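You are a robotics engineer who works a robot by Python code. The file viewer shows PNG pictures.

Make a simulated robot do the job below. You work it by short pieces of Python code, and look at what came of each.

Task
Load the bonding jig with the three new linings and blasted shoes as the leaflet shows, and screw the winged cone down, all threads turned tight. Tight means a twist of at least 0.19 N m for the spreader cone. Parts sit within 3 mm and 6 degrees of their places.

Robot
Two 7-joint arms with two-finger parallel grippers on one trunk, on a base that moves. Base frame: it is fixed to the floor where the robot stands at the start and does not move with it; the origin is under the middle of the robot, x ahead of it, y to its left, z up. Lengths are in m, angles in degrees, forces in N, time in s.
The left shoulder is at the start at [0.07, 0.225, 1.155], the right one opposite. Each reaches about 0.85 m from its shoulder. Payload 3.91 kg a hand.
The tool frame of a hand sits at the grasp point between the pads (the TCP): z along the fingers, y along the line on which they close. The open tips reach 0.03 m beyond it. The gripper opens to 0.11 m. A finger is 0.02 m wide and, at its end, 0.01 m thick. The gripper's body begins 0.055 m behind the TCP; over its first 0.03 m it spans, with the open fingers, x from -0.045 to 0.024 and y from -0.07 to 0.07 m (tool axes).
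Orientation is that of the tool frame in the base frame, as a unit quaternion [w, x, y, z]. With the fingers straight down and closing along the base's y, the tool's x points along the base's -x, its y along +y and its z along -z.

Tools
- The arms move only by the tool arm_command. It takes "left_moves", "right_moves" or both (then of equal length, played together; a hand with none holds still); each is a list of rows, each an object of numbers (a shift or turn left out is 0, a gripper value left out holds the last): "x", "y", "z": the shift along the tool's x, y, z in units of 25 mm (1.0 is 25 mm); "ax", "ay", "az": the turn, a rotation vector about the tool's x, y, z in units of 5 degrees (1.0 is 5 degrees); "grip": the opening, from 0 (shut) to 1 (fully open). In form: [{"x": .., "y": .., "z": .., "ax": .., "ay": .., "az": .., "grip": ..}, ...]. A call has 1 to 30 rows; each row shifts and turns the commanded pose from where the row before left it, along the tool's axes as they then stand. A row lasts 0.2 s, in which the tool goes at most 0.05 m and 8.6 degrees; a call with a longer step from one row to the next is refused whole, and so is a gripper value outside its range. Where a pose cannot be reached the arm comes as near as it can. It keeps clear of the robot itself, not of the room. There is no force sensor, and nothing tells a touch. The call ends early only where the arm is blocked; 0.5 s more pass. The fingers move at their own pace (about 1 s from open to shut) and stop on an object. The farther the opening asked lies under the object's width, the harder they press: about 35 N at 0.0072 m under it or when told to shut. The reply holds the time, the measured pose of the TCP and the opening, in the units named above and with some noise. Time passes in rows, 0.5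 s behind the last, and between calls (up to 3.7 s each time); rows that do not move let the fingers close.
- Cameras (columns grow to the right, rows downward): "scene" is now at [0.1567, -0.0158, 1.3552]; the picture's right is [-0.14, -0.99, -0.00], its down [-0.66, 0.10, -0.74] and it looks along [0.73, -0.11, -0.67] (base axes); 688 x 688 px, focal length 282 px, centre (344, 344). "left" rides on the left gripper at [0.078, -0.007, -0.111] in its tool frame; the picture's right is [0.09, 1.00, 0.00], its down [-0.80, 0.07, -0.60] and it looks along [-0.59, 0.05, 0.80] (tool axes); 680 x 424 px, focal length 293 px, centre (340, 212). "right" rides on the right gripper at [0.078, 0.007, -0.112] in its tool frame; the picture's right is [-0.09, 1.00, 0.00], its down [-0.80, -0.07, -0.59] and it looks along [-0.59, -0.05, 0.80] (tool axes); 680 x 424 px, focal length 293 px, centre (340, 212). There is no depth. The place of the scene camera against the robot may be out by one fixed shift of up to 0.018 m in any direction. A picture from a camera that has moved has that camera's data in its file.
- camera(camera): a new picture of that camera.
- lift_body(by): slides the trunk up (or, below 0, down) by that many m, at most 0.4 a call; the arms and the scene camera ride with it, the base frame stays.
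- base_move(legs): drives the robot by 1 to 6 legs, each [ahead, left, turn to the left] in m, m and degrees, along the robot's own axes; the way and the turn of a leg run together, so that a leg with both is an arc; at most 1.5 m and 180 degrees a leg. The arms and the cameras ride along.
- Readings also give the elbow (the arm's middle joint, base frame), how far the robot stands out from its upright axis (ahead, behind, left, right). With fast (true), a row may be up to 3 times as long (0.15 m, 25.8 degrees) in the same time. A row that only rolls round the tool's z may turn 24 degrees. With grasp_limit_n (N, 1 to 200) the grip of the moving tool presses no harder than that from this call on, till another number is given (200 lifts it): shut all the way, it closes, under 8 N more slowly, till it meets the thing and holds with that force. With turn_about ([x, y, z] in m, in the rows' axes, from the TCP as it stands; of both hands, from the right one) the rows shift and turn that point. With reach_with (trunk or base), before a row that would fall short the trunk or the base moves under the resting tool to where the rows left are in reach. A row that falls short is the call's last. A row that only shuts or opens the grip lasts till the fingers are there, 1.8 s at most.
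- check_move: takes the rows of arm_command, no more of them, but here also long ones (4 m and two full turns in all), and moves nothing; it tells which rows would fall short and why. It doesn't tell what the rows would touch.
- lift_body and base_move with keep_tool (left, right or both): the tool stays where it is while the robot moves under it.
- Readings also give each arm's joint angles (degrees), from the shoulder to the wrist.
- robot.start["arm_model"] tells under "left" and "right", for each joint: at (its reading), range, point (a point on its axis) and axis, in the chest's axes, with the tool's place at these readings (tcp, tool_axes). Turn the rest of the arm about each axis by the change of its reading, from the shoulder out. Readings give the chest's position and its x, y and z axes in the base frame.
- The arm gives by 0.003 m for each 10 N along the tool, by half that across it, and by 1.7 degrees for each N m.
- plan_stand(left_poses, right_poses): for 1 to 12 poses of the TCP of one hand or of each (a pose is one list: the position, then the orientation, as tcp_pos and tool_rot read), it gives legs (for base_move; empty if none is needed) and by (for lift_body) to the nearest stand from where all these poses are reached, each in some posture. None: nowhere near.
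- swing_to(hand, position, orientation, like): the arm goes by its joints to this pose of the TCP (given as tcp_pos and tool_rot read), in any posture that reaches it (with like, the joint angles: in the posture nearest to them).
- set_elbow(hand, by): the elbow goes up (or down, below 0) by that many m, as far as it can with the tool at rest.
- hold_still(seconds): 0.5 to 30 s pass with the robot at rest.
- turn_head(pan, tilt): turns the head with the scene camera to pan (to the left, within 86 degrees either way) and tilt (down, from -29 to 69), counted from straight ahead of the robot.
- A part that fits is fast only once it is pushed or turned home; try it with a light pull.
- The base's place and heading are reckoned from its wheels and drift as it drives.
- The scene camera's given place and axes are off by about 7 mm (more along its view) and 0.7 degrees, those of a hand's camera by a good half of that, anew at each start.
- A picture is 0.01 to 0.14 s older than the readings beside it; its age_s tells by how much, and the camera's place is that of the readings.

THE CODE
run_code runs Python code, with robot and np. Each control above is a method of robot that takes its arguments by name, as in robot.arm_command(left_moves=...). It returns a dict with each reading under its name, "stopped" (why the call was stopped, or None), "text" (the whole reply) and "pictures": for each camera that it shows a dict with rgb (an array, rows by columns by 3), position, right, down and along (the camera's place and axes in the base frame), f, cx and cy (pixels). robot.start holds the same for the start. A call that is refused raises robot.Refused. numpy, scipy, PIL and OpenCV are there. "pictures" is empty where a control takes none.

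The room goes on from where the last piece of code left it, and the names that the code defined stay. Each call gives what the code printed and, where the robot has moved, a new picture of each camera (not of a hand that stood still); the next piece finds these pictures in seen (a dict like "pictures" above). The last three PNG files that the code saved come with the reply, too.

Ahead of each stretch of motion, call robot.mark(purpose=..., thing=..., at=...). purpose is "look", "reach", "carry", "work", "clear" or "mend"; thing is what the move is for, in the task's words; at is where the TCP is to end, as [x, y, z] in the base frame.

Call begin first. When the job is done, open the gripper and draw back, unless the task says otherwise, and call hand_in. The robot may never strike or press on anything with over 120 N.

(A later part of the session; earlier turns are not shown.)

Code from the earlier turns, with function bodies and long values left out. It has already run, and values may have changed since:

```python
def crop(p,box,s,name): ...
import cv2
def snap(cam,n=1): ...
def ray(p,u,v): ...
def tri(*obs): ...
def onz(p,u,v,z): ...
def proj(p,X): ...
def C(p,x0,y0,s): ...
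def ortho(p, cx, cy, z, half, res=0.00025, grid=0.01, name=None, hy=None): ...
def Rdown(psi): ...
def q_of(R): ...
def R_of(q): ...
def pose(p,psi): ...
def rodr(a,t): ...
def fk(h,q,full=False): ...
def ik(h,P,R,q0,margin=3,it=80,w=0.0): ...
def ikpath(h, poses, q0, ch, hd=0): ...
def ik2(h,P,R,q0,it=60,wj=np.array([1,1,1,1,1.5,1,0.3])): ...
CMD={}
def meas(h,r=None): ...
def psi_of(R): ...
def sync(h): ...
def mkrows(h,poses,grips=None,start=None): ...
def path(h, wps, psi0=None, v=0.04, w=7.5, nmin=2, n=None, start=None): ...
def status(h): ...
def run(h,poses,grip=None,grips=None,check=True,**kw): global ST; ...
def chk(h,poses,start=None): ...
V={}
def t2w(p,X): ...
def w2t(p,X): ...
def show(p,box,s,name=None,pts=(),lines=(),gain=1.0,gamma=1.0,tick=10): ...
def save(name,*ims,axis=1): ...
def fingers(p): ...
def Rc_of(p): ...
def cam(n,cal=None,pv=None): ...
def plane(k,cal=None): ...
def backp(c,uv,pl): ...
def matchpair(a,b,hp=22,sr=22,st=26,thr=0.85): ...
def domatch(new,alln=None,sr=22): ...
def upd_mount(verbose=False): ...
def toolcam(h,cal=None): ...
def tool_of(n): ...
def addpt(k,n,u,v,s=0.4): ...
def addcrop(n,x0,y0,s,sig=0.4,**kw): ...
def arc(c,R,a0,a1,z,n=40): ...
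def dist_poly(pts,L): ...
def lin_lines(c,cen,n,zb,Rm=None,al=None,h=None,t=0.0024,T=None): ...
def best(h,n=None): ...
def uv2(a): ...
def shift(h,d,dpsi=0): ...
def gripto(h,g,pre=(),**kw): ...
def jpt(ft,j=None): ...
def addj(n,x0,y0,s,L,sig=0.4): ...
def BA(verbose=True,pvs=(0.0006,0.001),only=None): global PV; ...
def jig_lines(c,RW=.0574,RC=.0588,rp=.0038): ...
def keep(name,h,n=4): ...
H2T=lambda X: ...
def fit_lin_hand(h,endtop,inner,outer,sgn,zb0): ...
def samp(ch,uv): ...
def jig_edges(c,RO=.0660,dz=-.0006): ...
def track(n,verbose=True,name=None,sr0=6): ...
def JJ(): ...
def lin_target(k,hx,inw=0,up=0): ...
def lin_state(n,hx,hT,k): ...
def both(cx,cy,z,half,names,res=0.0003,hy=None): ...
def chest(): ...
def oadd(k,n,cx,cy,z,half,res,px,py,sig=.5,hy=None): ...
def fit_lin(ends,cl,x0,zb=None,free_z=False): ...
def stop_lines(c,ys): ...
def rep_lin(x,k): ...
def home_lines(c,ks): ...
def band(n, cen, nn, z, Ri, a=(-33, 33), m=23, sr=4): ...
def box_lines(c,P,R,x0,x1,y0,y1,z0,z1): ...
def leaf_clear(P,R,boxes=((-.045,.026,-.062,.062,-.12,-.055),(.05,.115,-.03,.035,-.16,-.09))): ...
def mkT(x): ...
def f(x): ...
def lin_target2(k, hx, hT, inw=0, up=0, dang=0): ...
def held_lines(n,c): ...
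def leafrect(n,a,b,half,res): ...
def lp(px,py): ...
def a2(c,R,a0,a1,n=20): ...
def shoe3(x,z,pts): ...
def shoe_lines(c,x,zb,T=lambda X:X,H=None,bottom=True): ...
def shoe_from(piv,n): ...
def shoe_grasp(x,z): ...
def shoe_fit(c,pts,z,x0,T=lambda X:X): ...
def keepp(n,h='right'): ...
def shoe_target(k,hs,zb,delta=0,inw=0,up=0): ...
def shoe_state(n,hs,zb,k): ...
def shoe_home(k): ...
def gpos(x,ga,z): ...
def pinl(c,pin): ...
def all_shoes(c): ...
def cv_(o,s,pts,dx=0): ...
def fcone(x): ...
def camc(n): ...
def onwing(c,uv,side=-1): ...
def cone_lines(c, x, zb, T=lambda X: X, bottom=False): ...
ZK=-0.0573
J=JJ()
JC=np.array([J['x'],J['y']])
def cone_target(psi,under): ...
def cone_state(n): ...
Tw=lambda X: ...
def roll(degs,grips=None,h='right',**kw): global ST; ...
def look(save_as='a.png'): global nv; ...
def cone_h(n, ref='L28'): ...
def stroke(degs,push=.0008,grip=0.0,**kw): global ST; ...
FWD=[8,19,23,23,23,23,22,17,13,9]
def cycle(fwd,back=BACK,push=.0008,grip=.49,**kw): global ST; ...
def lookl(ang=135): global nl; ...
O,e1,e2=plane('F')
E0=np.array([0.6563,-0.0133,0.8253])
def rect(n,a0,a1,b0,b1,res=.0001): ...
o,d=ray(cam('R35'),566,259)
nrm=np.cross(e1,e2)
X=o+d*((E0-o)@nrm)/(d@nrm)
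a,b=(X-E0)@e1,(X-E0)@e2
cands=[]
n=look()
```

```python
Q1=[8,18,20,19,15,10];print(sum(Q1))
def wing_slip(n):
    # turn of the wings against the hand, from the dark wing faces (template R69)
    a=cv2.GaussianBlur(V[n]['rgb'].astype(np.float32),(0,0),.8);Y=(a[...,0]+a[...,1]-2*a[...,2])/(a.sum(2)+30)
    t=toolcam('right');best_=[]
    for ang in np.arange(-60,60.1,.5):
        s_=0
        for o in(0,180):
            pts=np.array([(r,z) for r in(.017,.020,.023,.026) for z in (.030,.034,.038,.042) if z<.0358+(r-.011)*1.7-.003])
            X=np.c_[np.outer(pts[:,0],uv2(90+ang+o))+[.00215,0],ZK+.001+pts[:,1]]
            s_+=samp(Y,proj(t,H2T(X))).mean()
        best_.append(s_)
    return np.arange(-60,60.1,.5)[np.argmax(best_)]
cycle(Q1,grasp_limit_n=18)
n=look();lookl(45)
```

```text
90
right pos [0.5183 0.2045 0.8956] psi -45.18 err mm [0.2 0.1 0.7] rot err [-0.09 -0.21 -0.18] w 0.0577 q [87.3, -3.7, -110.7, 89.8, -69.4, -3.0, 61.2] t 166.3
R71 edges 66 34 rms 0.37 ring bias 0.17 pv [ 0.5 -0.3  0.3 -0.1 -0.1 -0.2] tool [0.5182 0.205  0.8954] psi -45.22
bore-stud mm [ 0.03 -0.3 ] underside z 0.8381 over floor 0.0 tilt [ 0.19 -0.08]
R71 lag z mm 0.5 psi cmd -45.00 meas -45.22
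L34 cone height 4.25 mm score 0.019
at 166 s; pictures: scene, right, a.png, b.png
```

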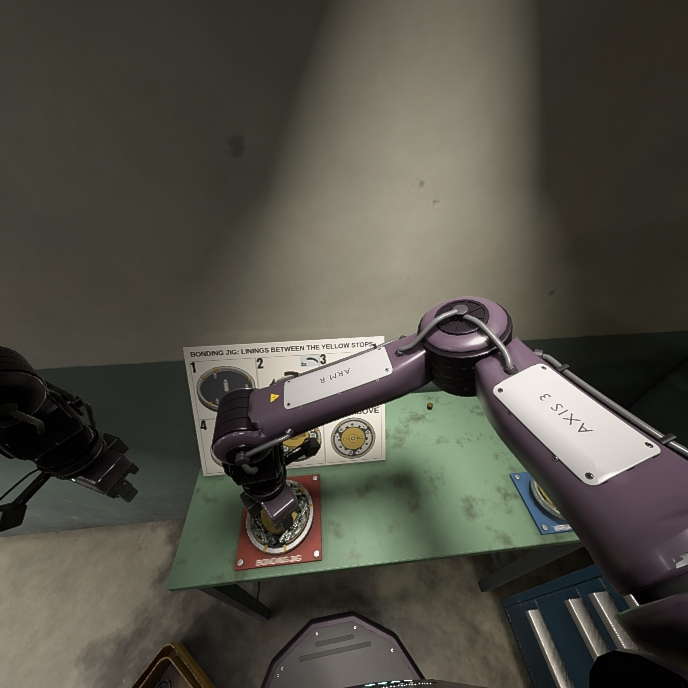

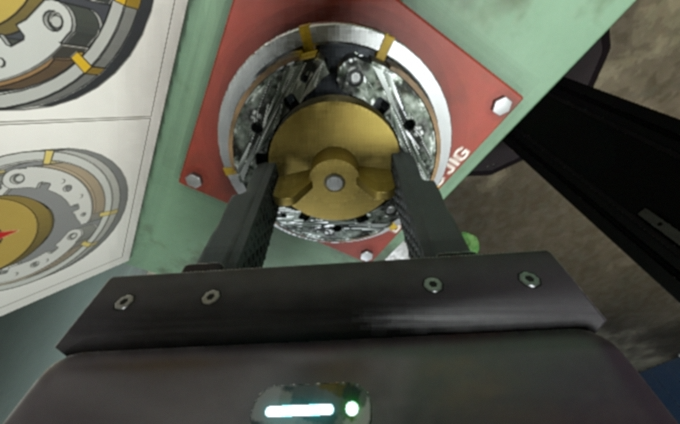

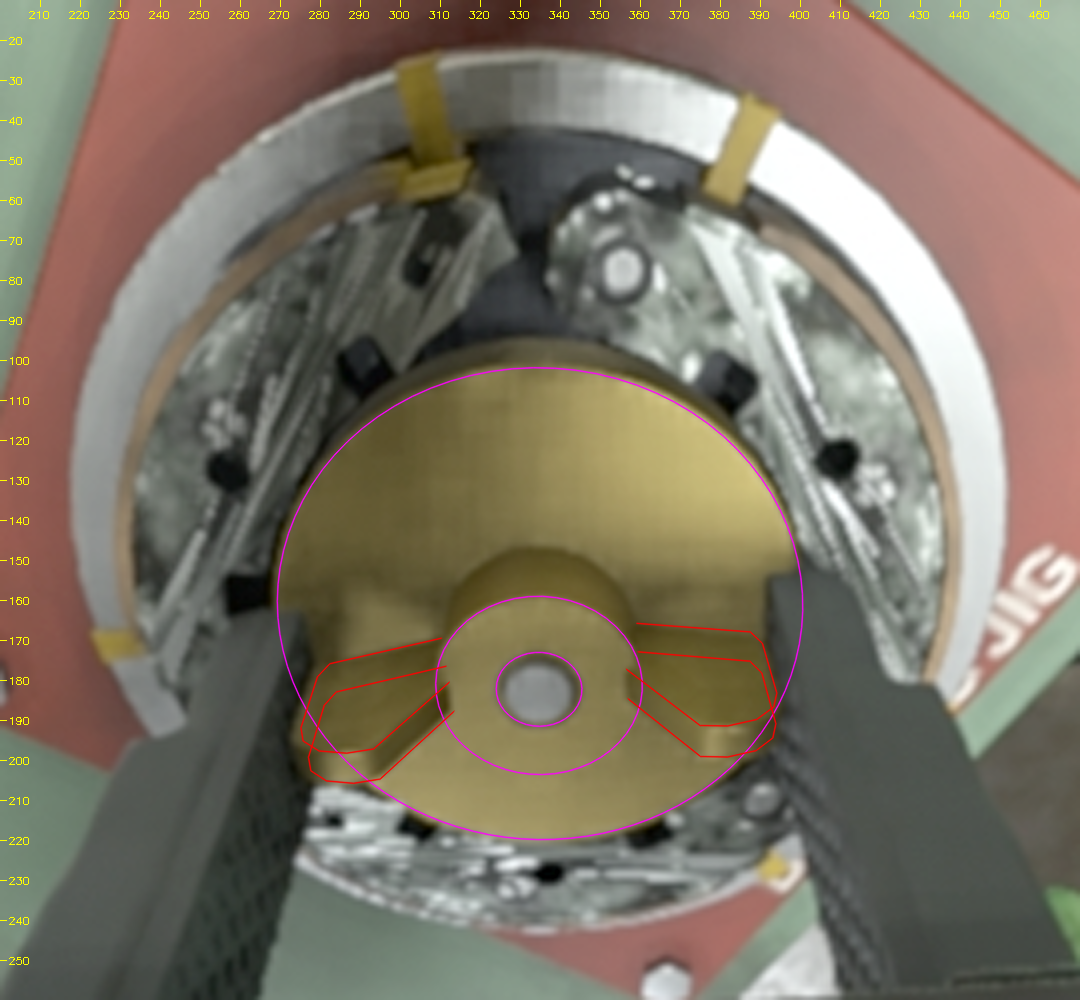

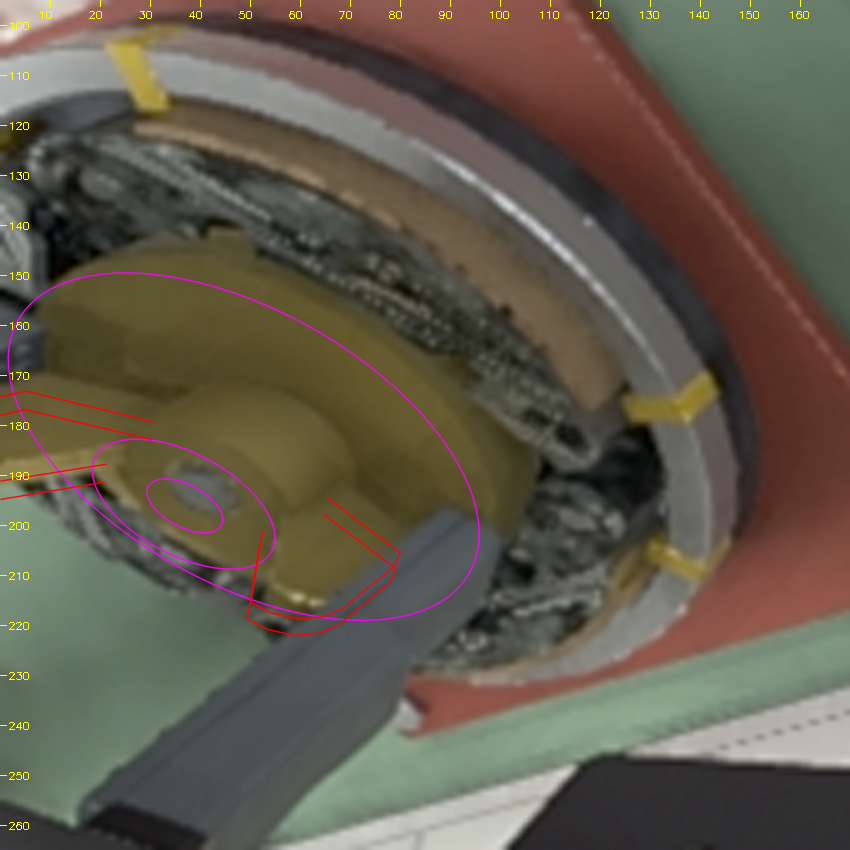

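```python
roll(Q1)
n=look();lookl()
save('c.png',*[show(V[m],(310,160,360,205),6,gamma=.7,tick=5) for m in ('R68','R69','R70',n)])
```

```text
right pos [0.5192 0.2055 0.8948] psi -135.08 err mm [ 1.1  1.1 -0.1] rot err [-0.11 -0.04 -0.08] w 0.0577 q [81.6, -1.8, -104.7, 88.3, -75.2, -8.3, 147.6] t 167.8
R72 edges 75 32 rms 0.50 ring bias -0.01 pv [-0.5  0.7  0.3  0.2 -0.2  0.2] tool [0.5188 0.2053 0.8945] psi -135.05
bore-stud mm [-0.01  0.16] underside z 0.8372 over floor -0.9 tilt [-0.01  0.05]
R72 lag z mm -0.4 psi cmd -135.00 meas -135.05
L35 cone height 1.25 mm score 0.087
at 168 s; pictures: scene, right, a.png, b.png, c.png
```

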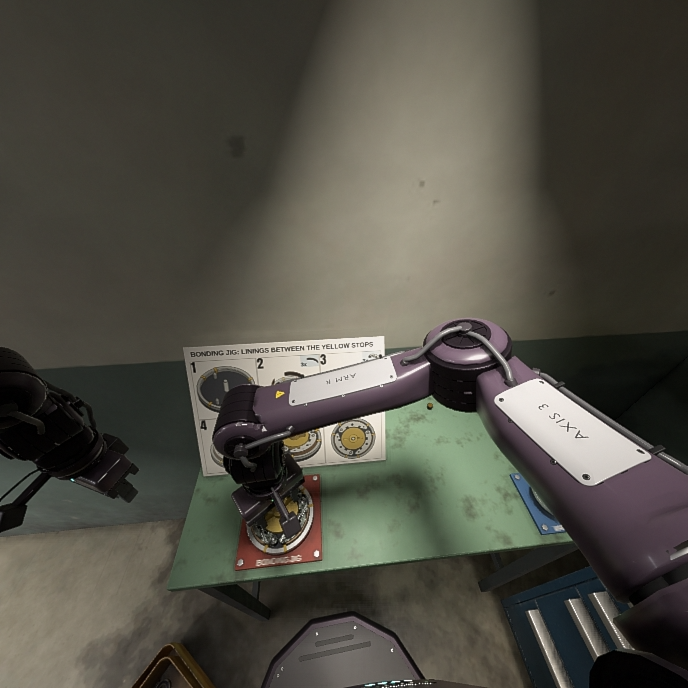

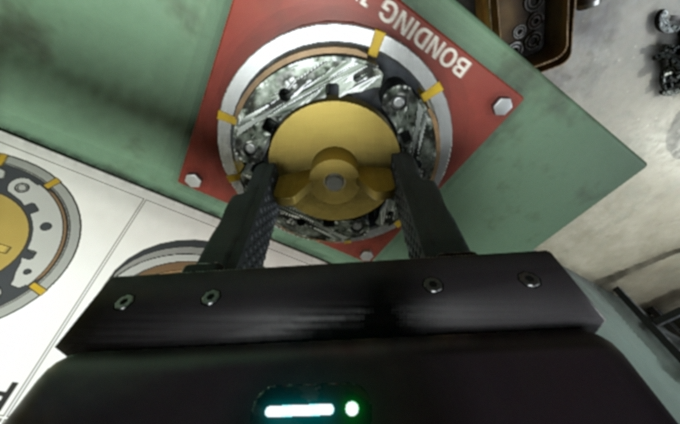

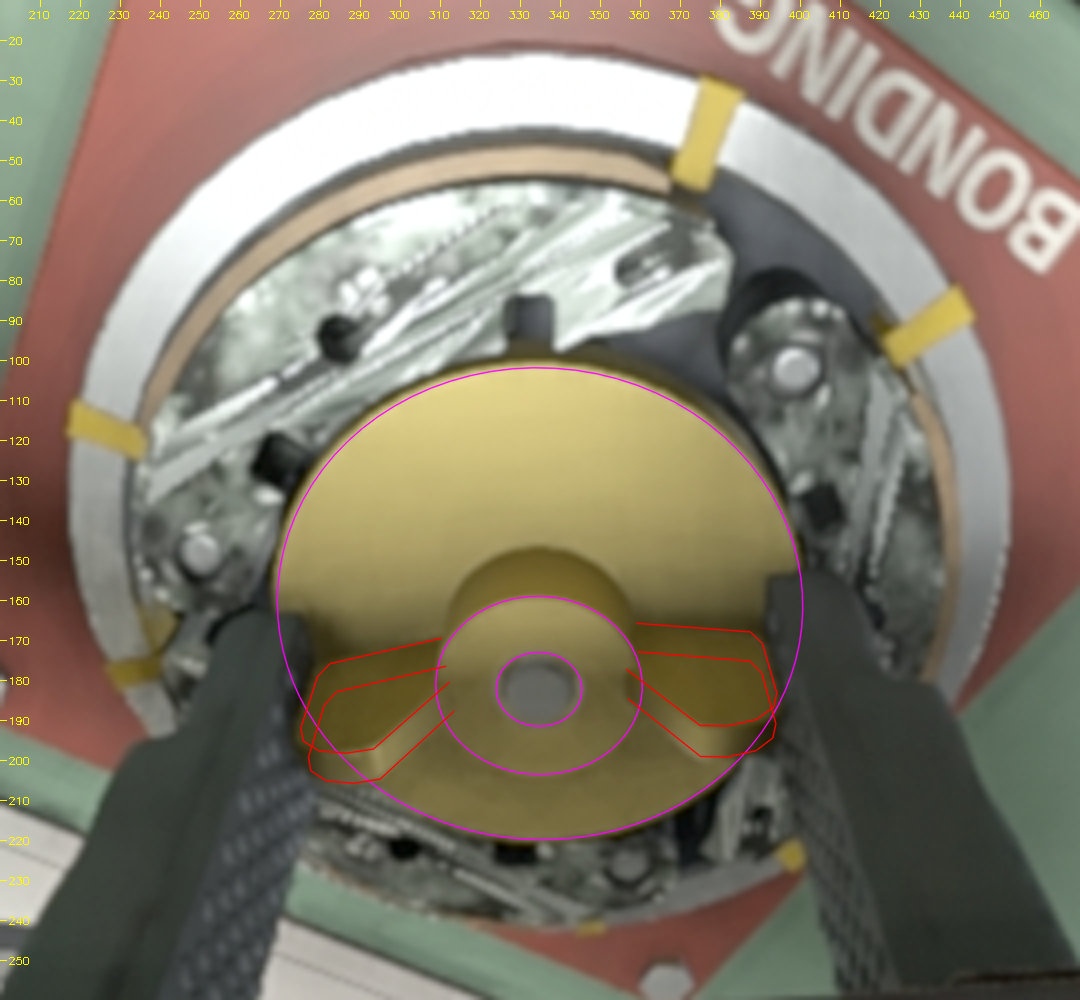

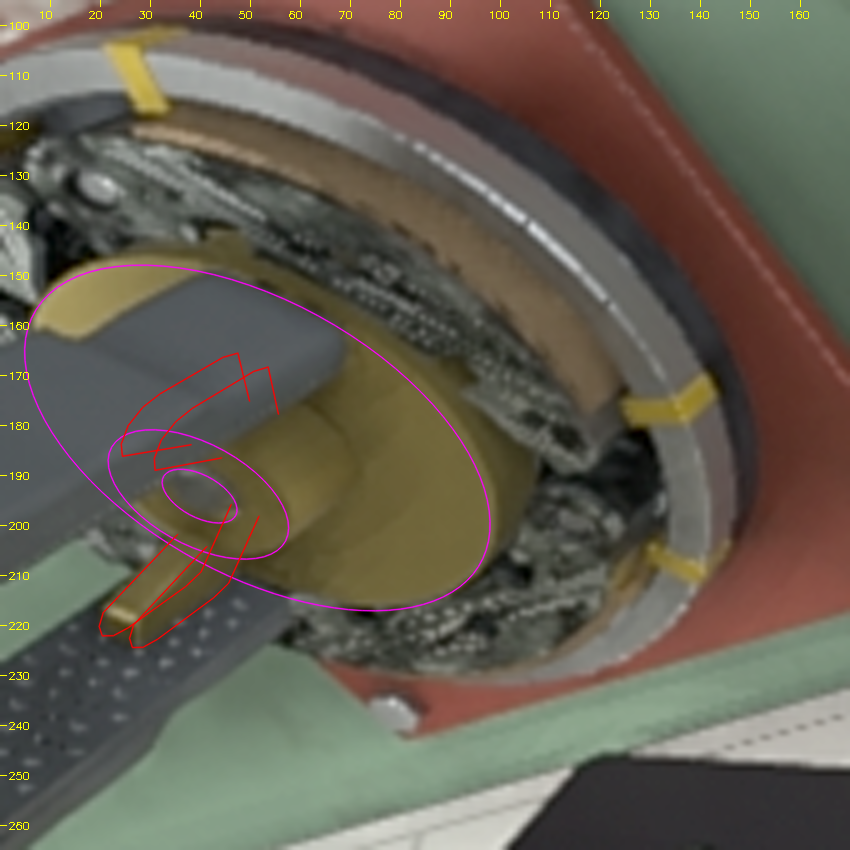

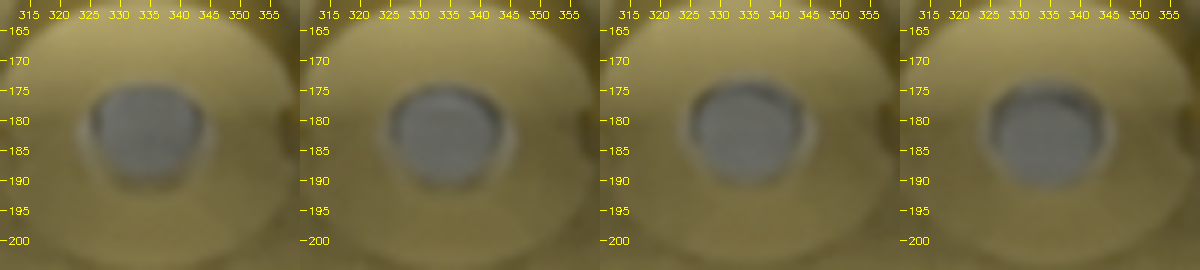

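```python
cycle(Q1,grasp_limit_n=18)
n=look()
```

```text
right pos [0.5173 0.2046 0.8937] psi -44.92 err mm [-0.8  0.2 -0.4] rot err [-0.21  0.09  0.08] w 0.0577 q [86.2, -3.5, -110.2, 89.2, -70.0, -3.8, 60.1] t 173.2
R73 edges 64 33 rms 0.40 ring bias 0.08 pv [ 0.4  0.6  0.6  0.3  0.1 -1.4] tool [0.5179 0.2054 0.894 ] psi -44.95
bore-stud mm [-0.41  0.02] underside z 0.8367 over floor -1.4 tilt [ 0.04 -0.17]
R73 lag z mm -0.1 psi cmd -45.00 meas -44.95
at 173 s; pictures: scene, right, a.png
```

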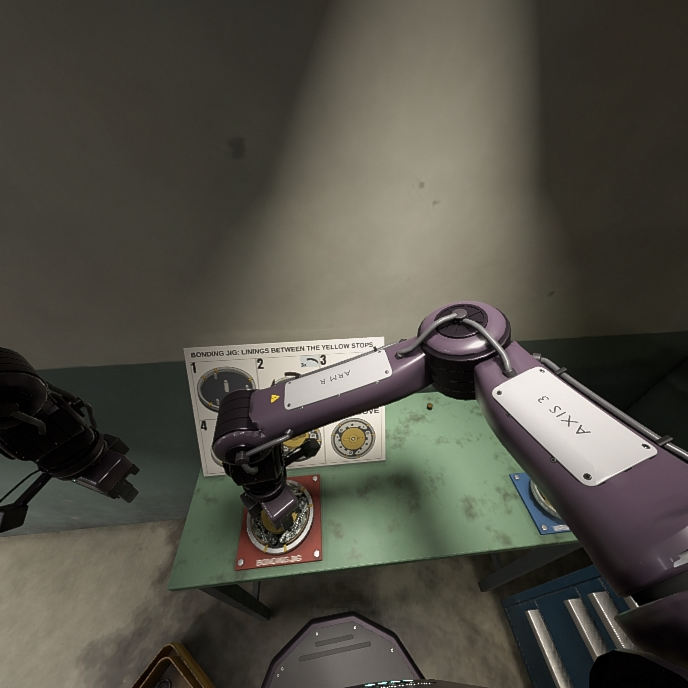

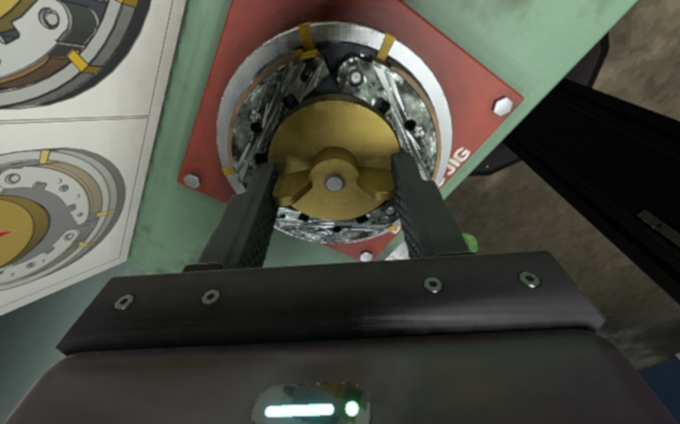

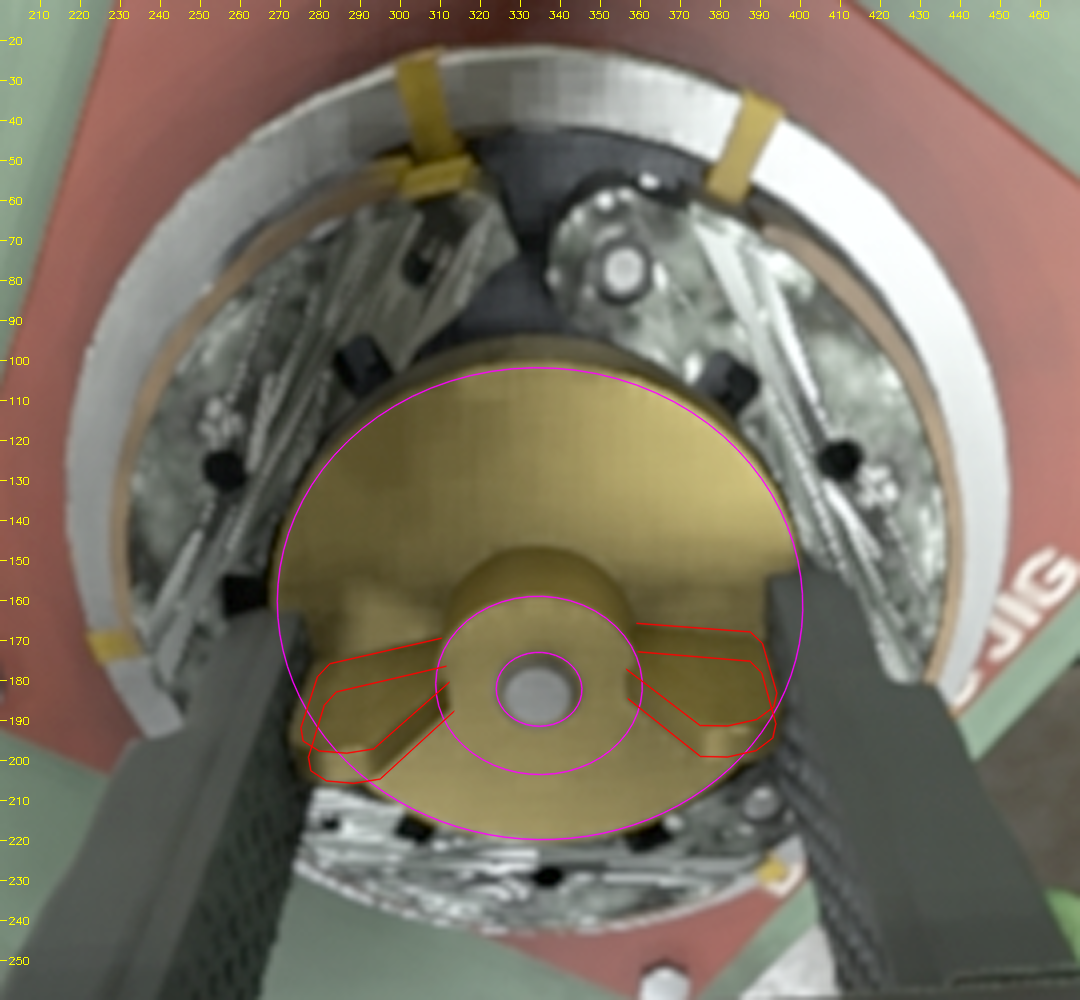

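```python
E1=[9,14,13,9]
roll(E1)
n=look()
```

```text
right pos [0.5177 0.2057 0.8942] psi -90.24 err mm [-0.4  1.3  0.1] rot err [ 0.16  0.16 -0.24] w 0.0577 q [82.9, -2.4, -106.9, 88.3, -72.9, -6.9, 103.4] t 174.3
R74 edges 69 22 rms 0.44 ring bias -0.08 pv [-1.1  0.1  0.7  0.2 -0.3  0.3] tool [0.5183 0.2057 0.8936] psi -90.31
bore-stud mm [-0.23  0.51] underside z 0.8363 over floor -1.7 tilt [-0.    0.11]
R74 lag z mm -0.5 psi cmd -90.00 meas -90.31
at 174 s; pictures: scene, right, a.png
```

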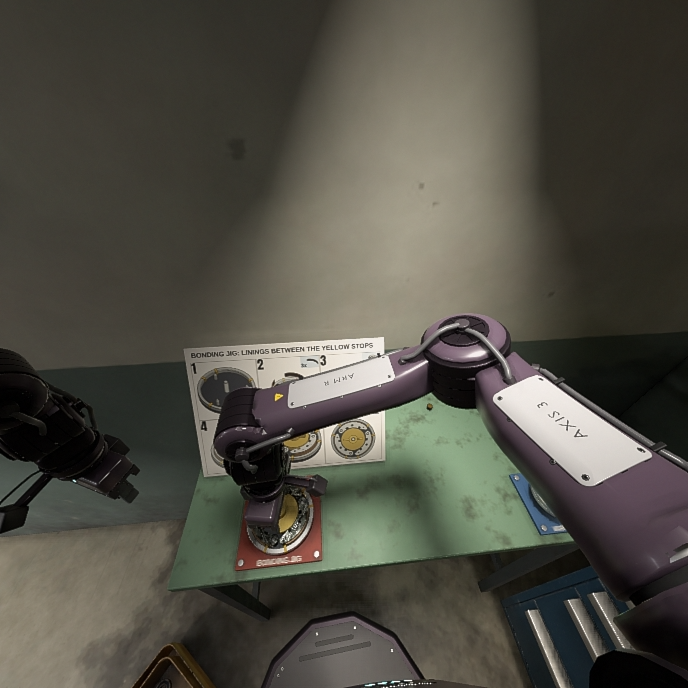

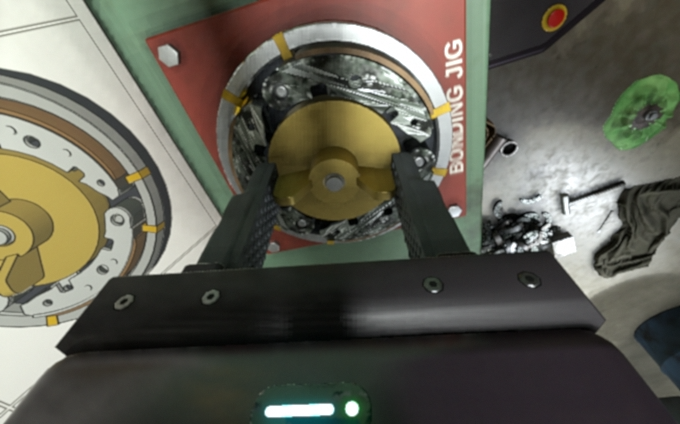

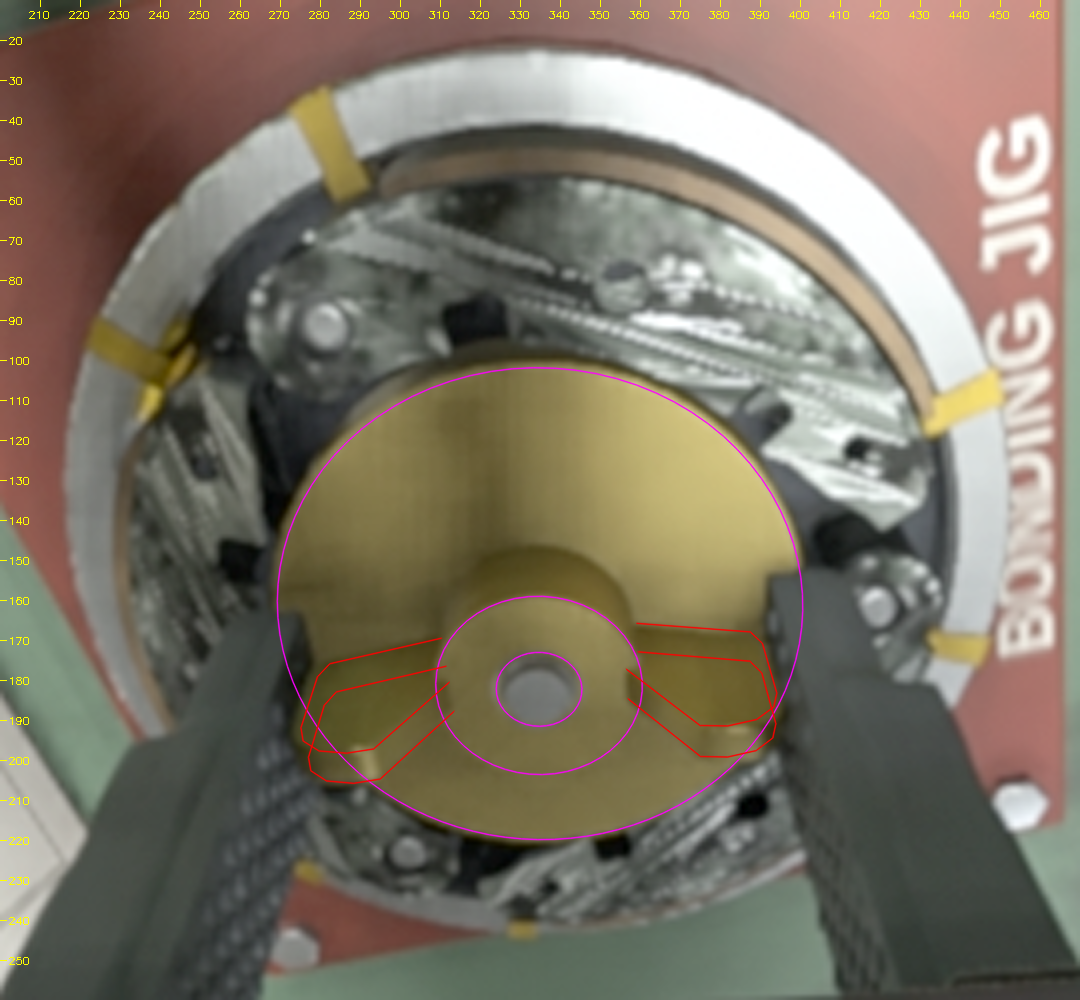

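```python
roll(E1)
n=look();lookl()
save('c.png',*[show(V[m],(310,160,360,205),6,gamma=.7,tick=5) for m in ('R69','R70','R72',n)])
```

```text
right pos [0.5188 0.2047 0.8942] psi -134.46 err mm [0.7 0.3 0.1] rot err [ 0.13 -0.32  0.54] w 0.0578 q [83.0, -2.1, -106.7, 88.7, -73.1, -7.0, 147.7] t 175.6
R75 edges 74 31 rms 0.45 ring bias 0.10 pv [ 0.6  0.3  0.7  0.9 -0.3 -0.5] tool [0.5184 0.2052 0.8934] psi -134.55
bore-stud mm [-0.12  0.16] underside z 0.8361 over floor -2.0 tilt [0.23 0.16]
R75 lag z mm -0.7 psi cmd -135.00 meas -134.55
L36 cone height 0.95 mm score 0.083
at 176 s; pictures: scene, right, a.png, b.png, c.png
```

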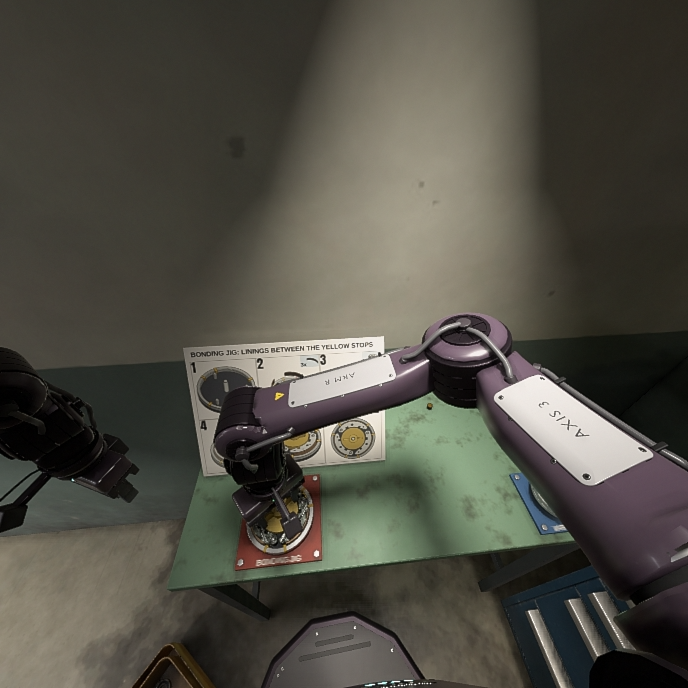

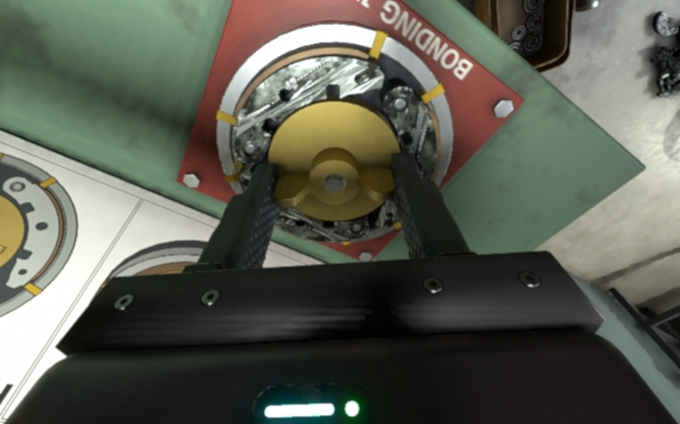

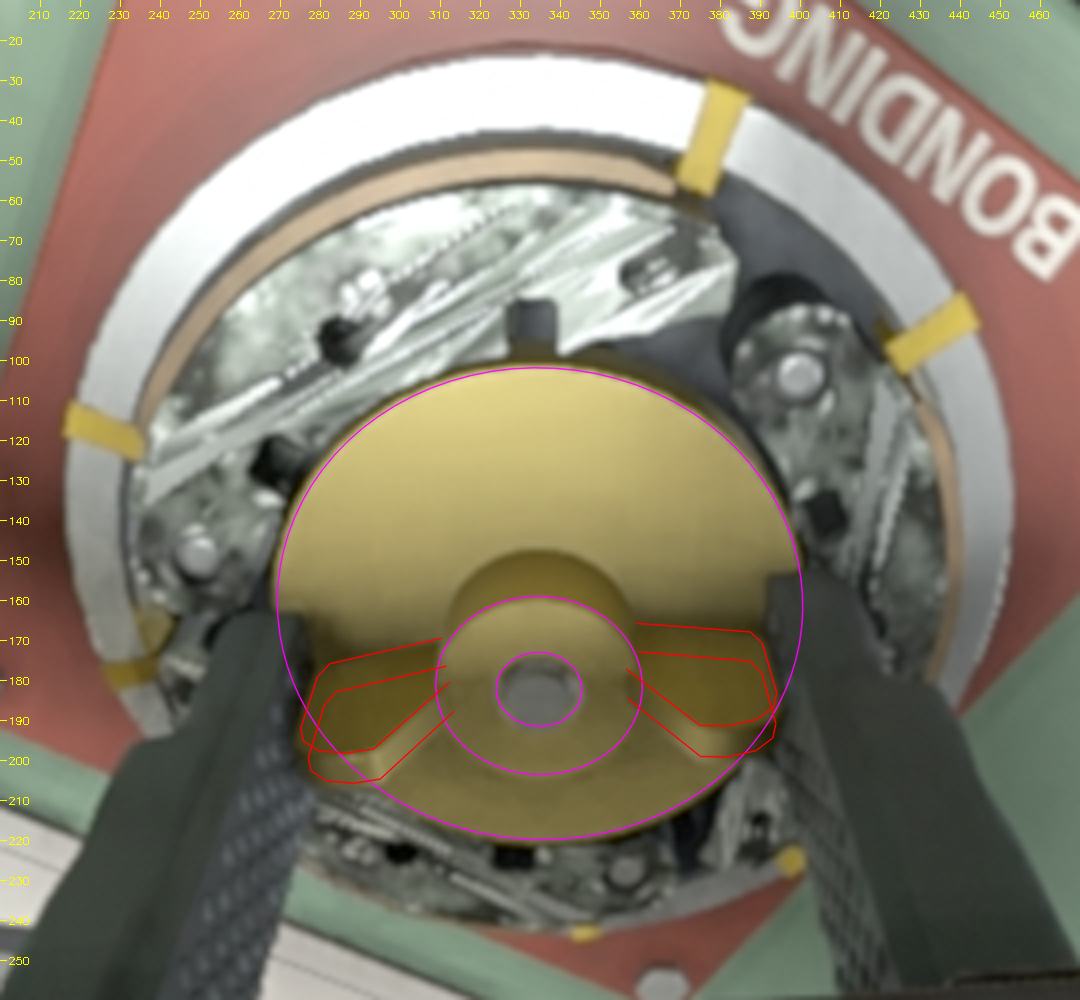

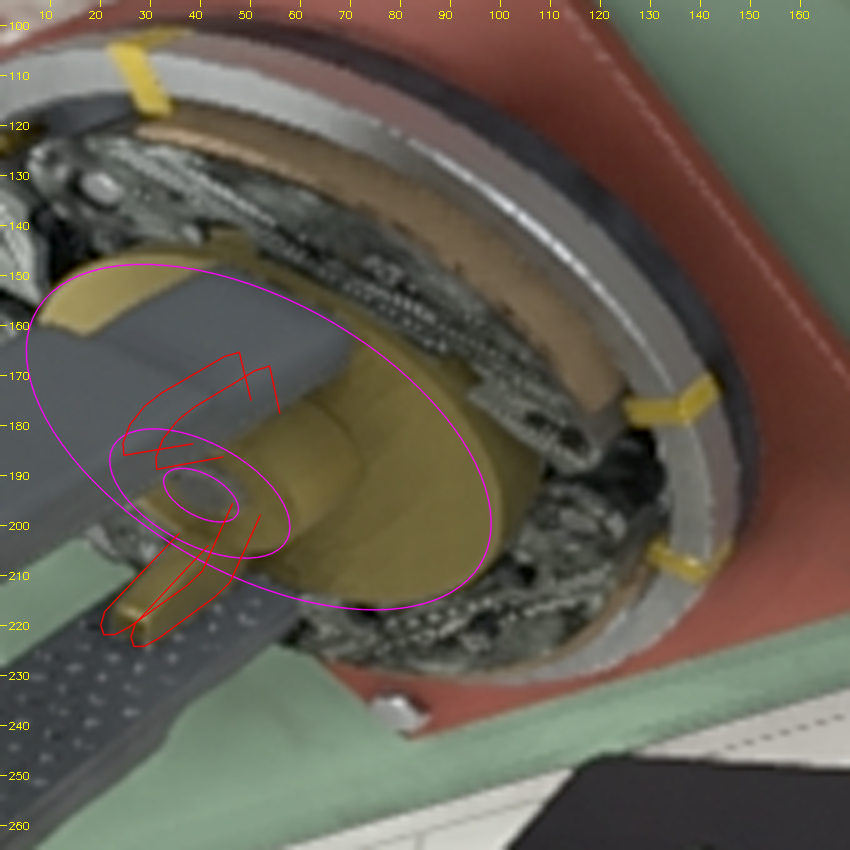

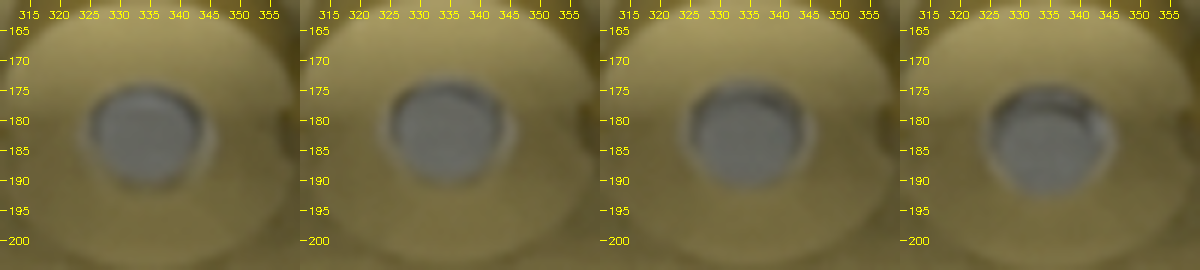

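```python
roll([3.5,3.5])
n=look();lookl(128)
save('c.png',show(V['R72'],(260,140,410,225),4,gamma=.7),show(V['R75'],(260,140,410,225),4,gamma=.7),show(V[n],(260,140,410,225),4,gamma=.7),axis=0)
```

```text
right pos [0.5183 0.2045 0.8926] psi -140.99 err mm [ 0.2  0.1 -1.5] rot err [0.   0.   1.01] w 0.0578 q [83.2, -2.1, -106.4, 89.0, -73.7, -6.8, 154.5] t 176.3
R76 edges 65 30 rms 0.38 ring bias -0.07 pv [ 0.7 -0.2  0.2  0.4 -0.1 -0.1] tool [0.5173 0.2042 0.8931] psi -140.97
bore-stud mm [-1.47 -1.04] underside z 0.8358 over floor -2.3 tilt [ 0.03 -0.03]
R76 lag z mm -1.0 psi cmd -142.00 meas -140.97
L37 cone height 0.35 mm score 0.080
at 176 s; pictures: scene, right, a.png, b.png, c.png
```

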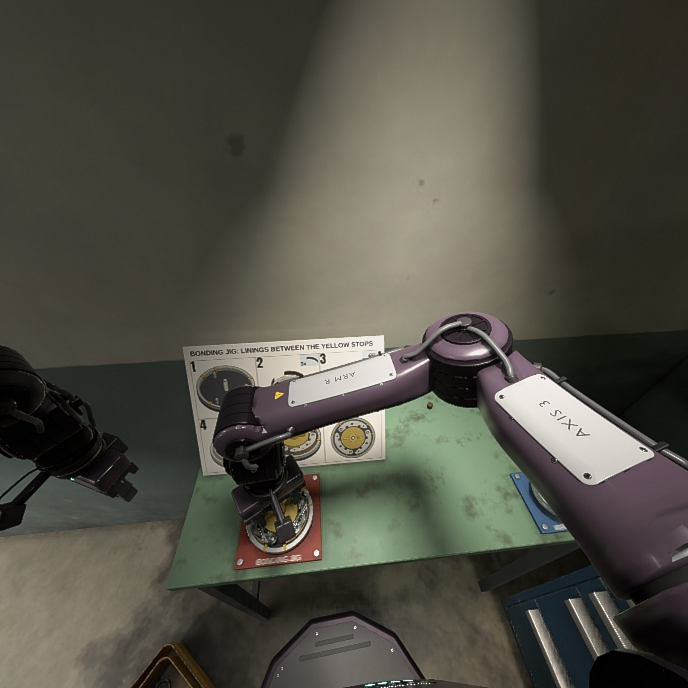

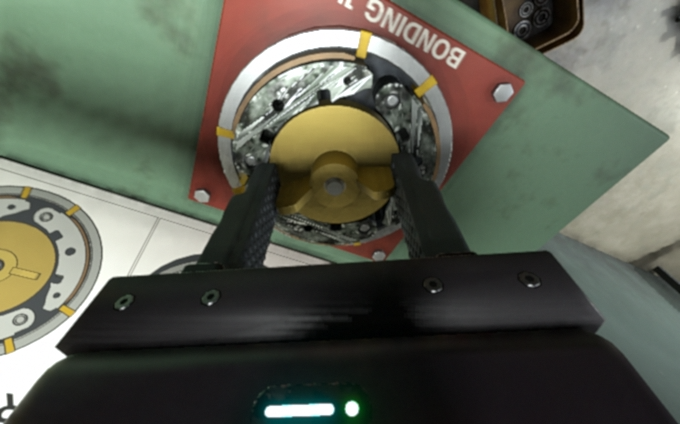

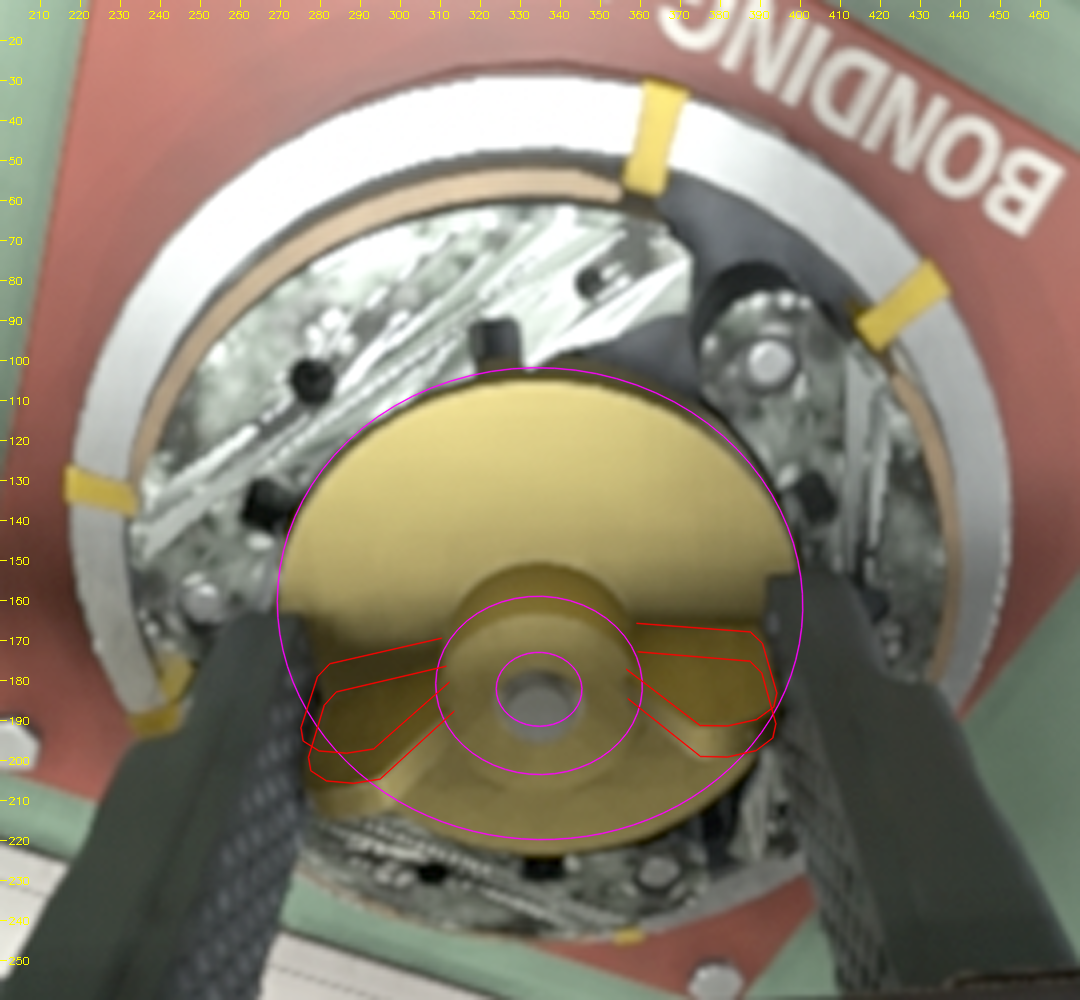

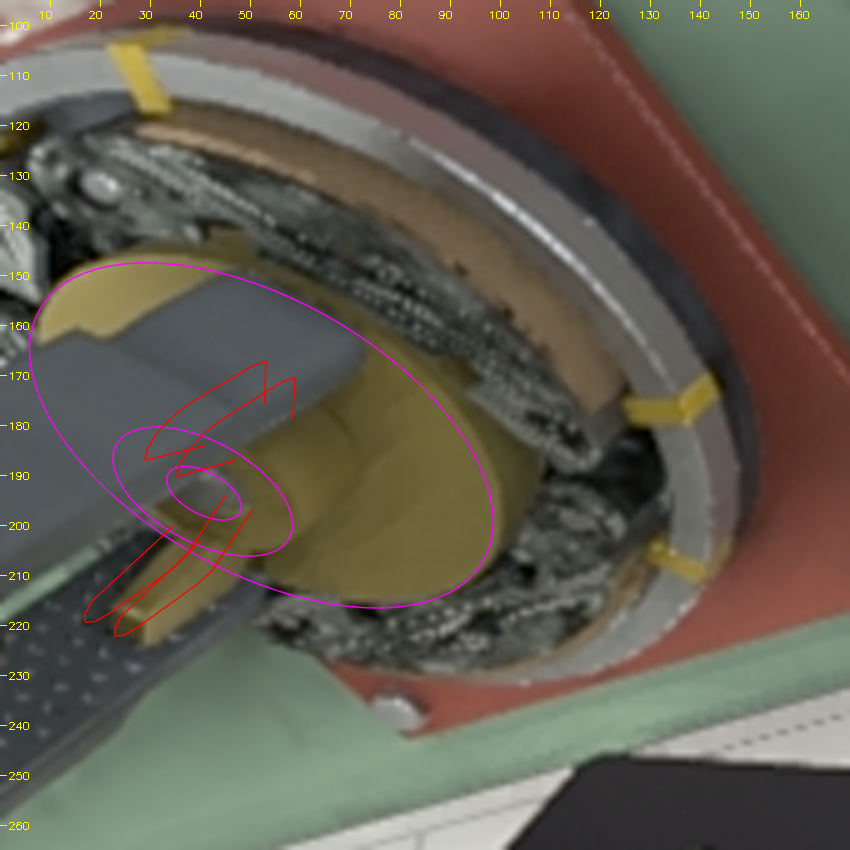

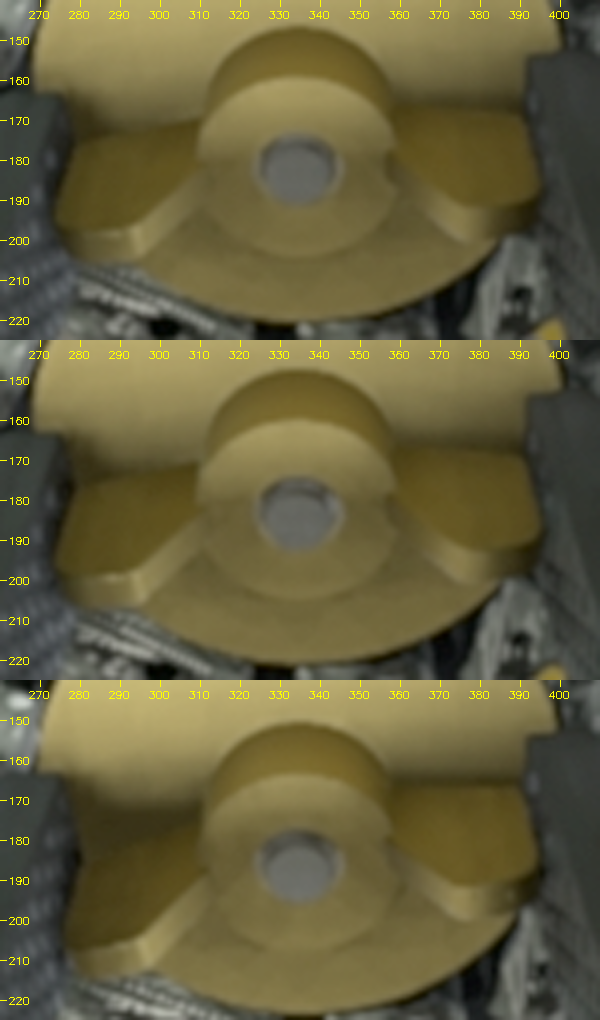

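```python
P0=CMD['right'][0];END=np.array([.485,.165,1.02])
robot.mark(purpose='clear',thing='winged cone',at=END.tolist())
ps=[CMD['right']]+path('right',[(P0+[0,0,.045],-142),(END,-142)],v=.035)
chk('right',ps)
run('right',ps,grips=[.70]+[None]*(len(ps)-1))
keep('R77','right');track('R77');keep('L38','left');track('L38');cone_h('L38')
c=cam('R77');uv=proj(c,np.array([[*JC,.85]]))[0].astype(int);box=(uv[0]-85,max(uv[1]-85,0),uv[0]+85,uv[1]+85)
save('a.png',show(V['R77'],box,4,gamma=.8),show(V['R77'],box,4,gamma=.8,lines=all_shoes(c)+cone_lines(c,np.r_[JC,136],J['zf'])))
save('b.png',show(V['L36'],(0,95,170,265),4,gamma=.7),show(V['L38'],(0,95,170,265),4,gamma=.7))
```

```text
7 rows: every row is in reach
right pos [0.4829 0.1647 1.0188] psi -142.08 err mm [-2.1 -0.3 -1.2] rot err [ 0.15 -0.07 -0.08] w 0.0765 q [105.6, 4.0, -102.7, 112.3, -73.4, 9.7, 172.4] t 178.6
R77 edges 81 35 rms 0.28 ring bias 0.14 pv [ 0.   1.3  0.   0.8 -0.2 -0.4] tool [0.4837 0.1651 1.0187] psi -142.08
L38 edges 40 16 rms 0.30 ring bias -0.03 pv [-0.2 -0.8 -0.5  0.   0.7  0.1] tool [0.4991 0.4608 0.976 ] psi 166.71
L38 cone height 1.10 mm score 0.105
at 179 s; pictures: scene, right, a.png, b.png
```

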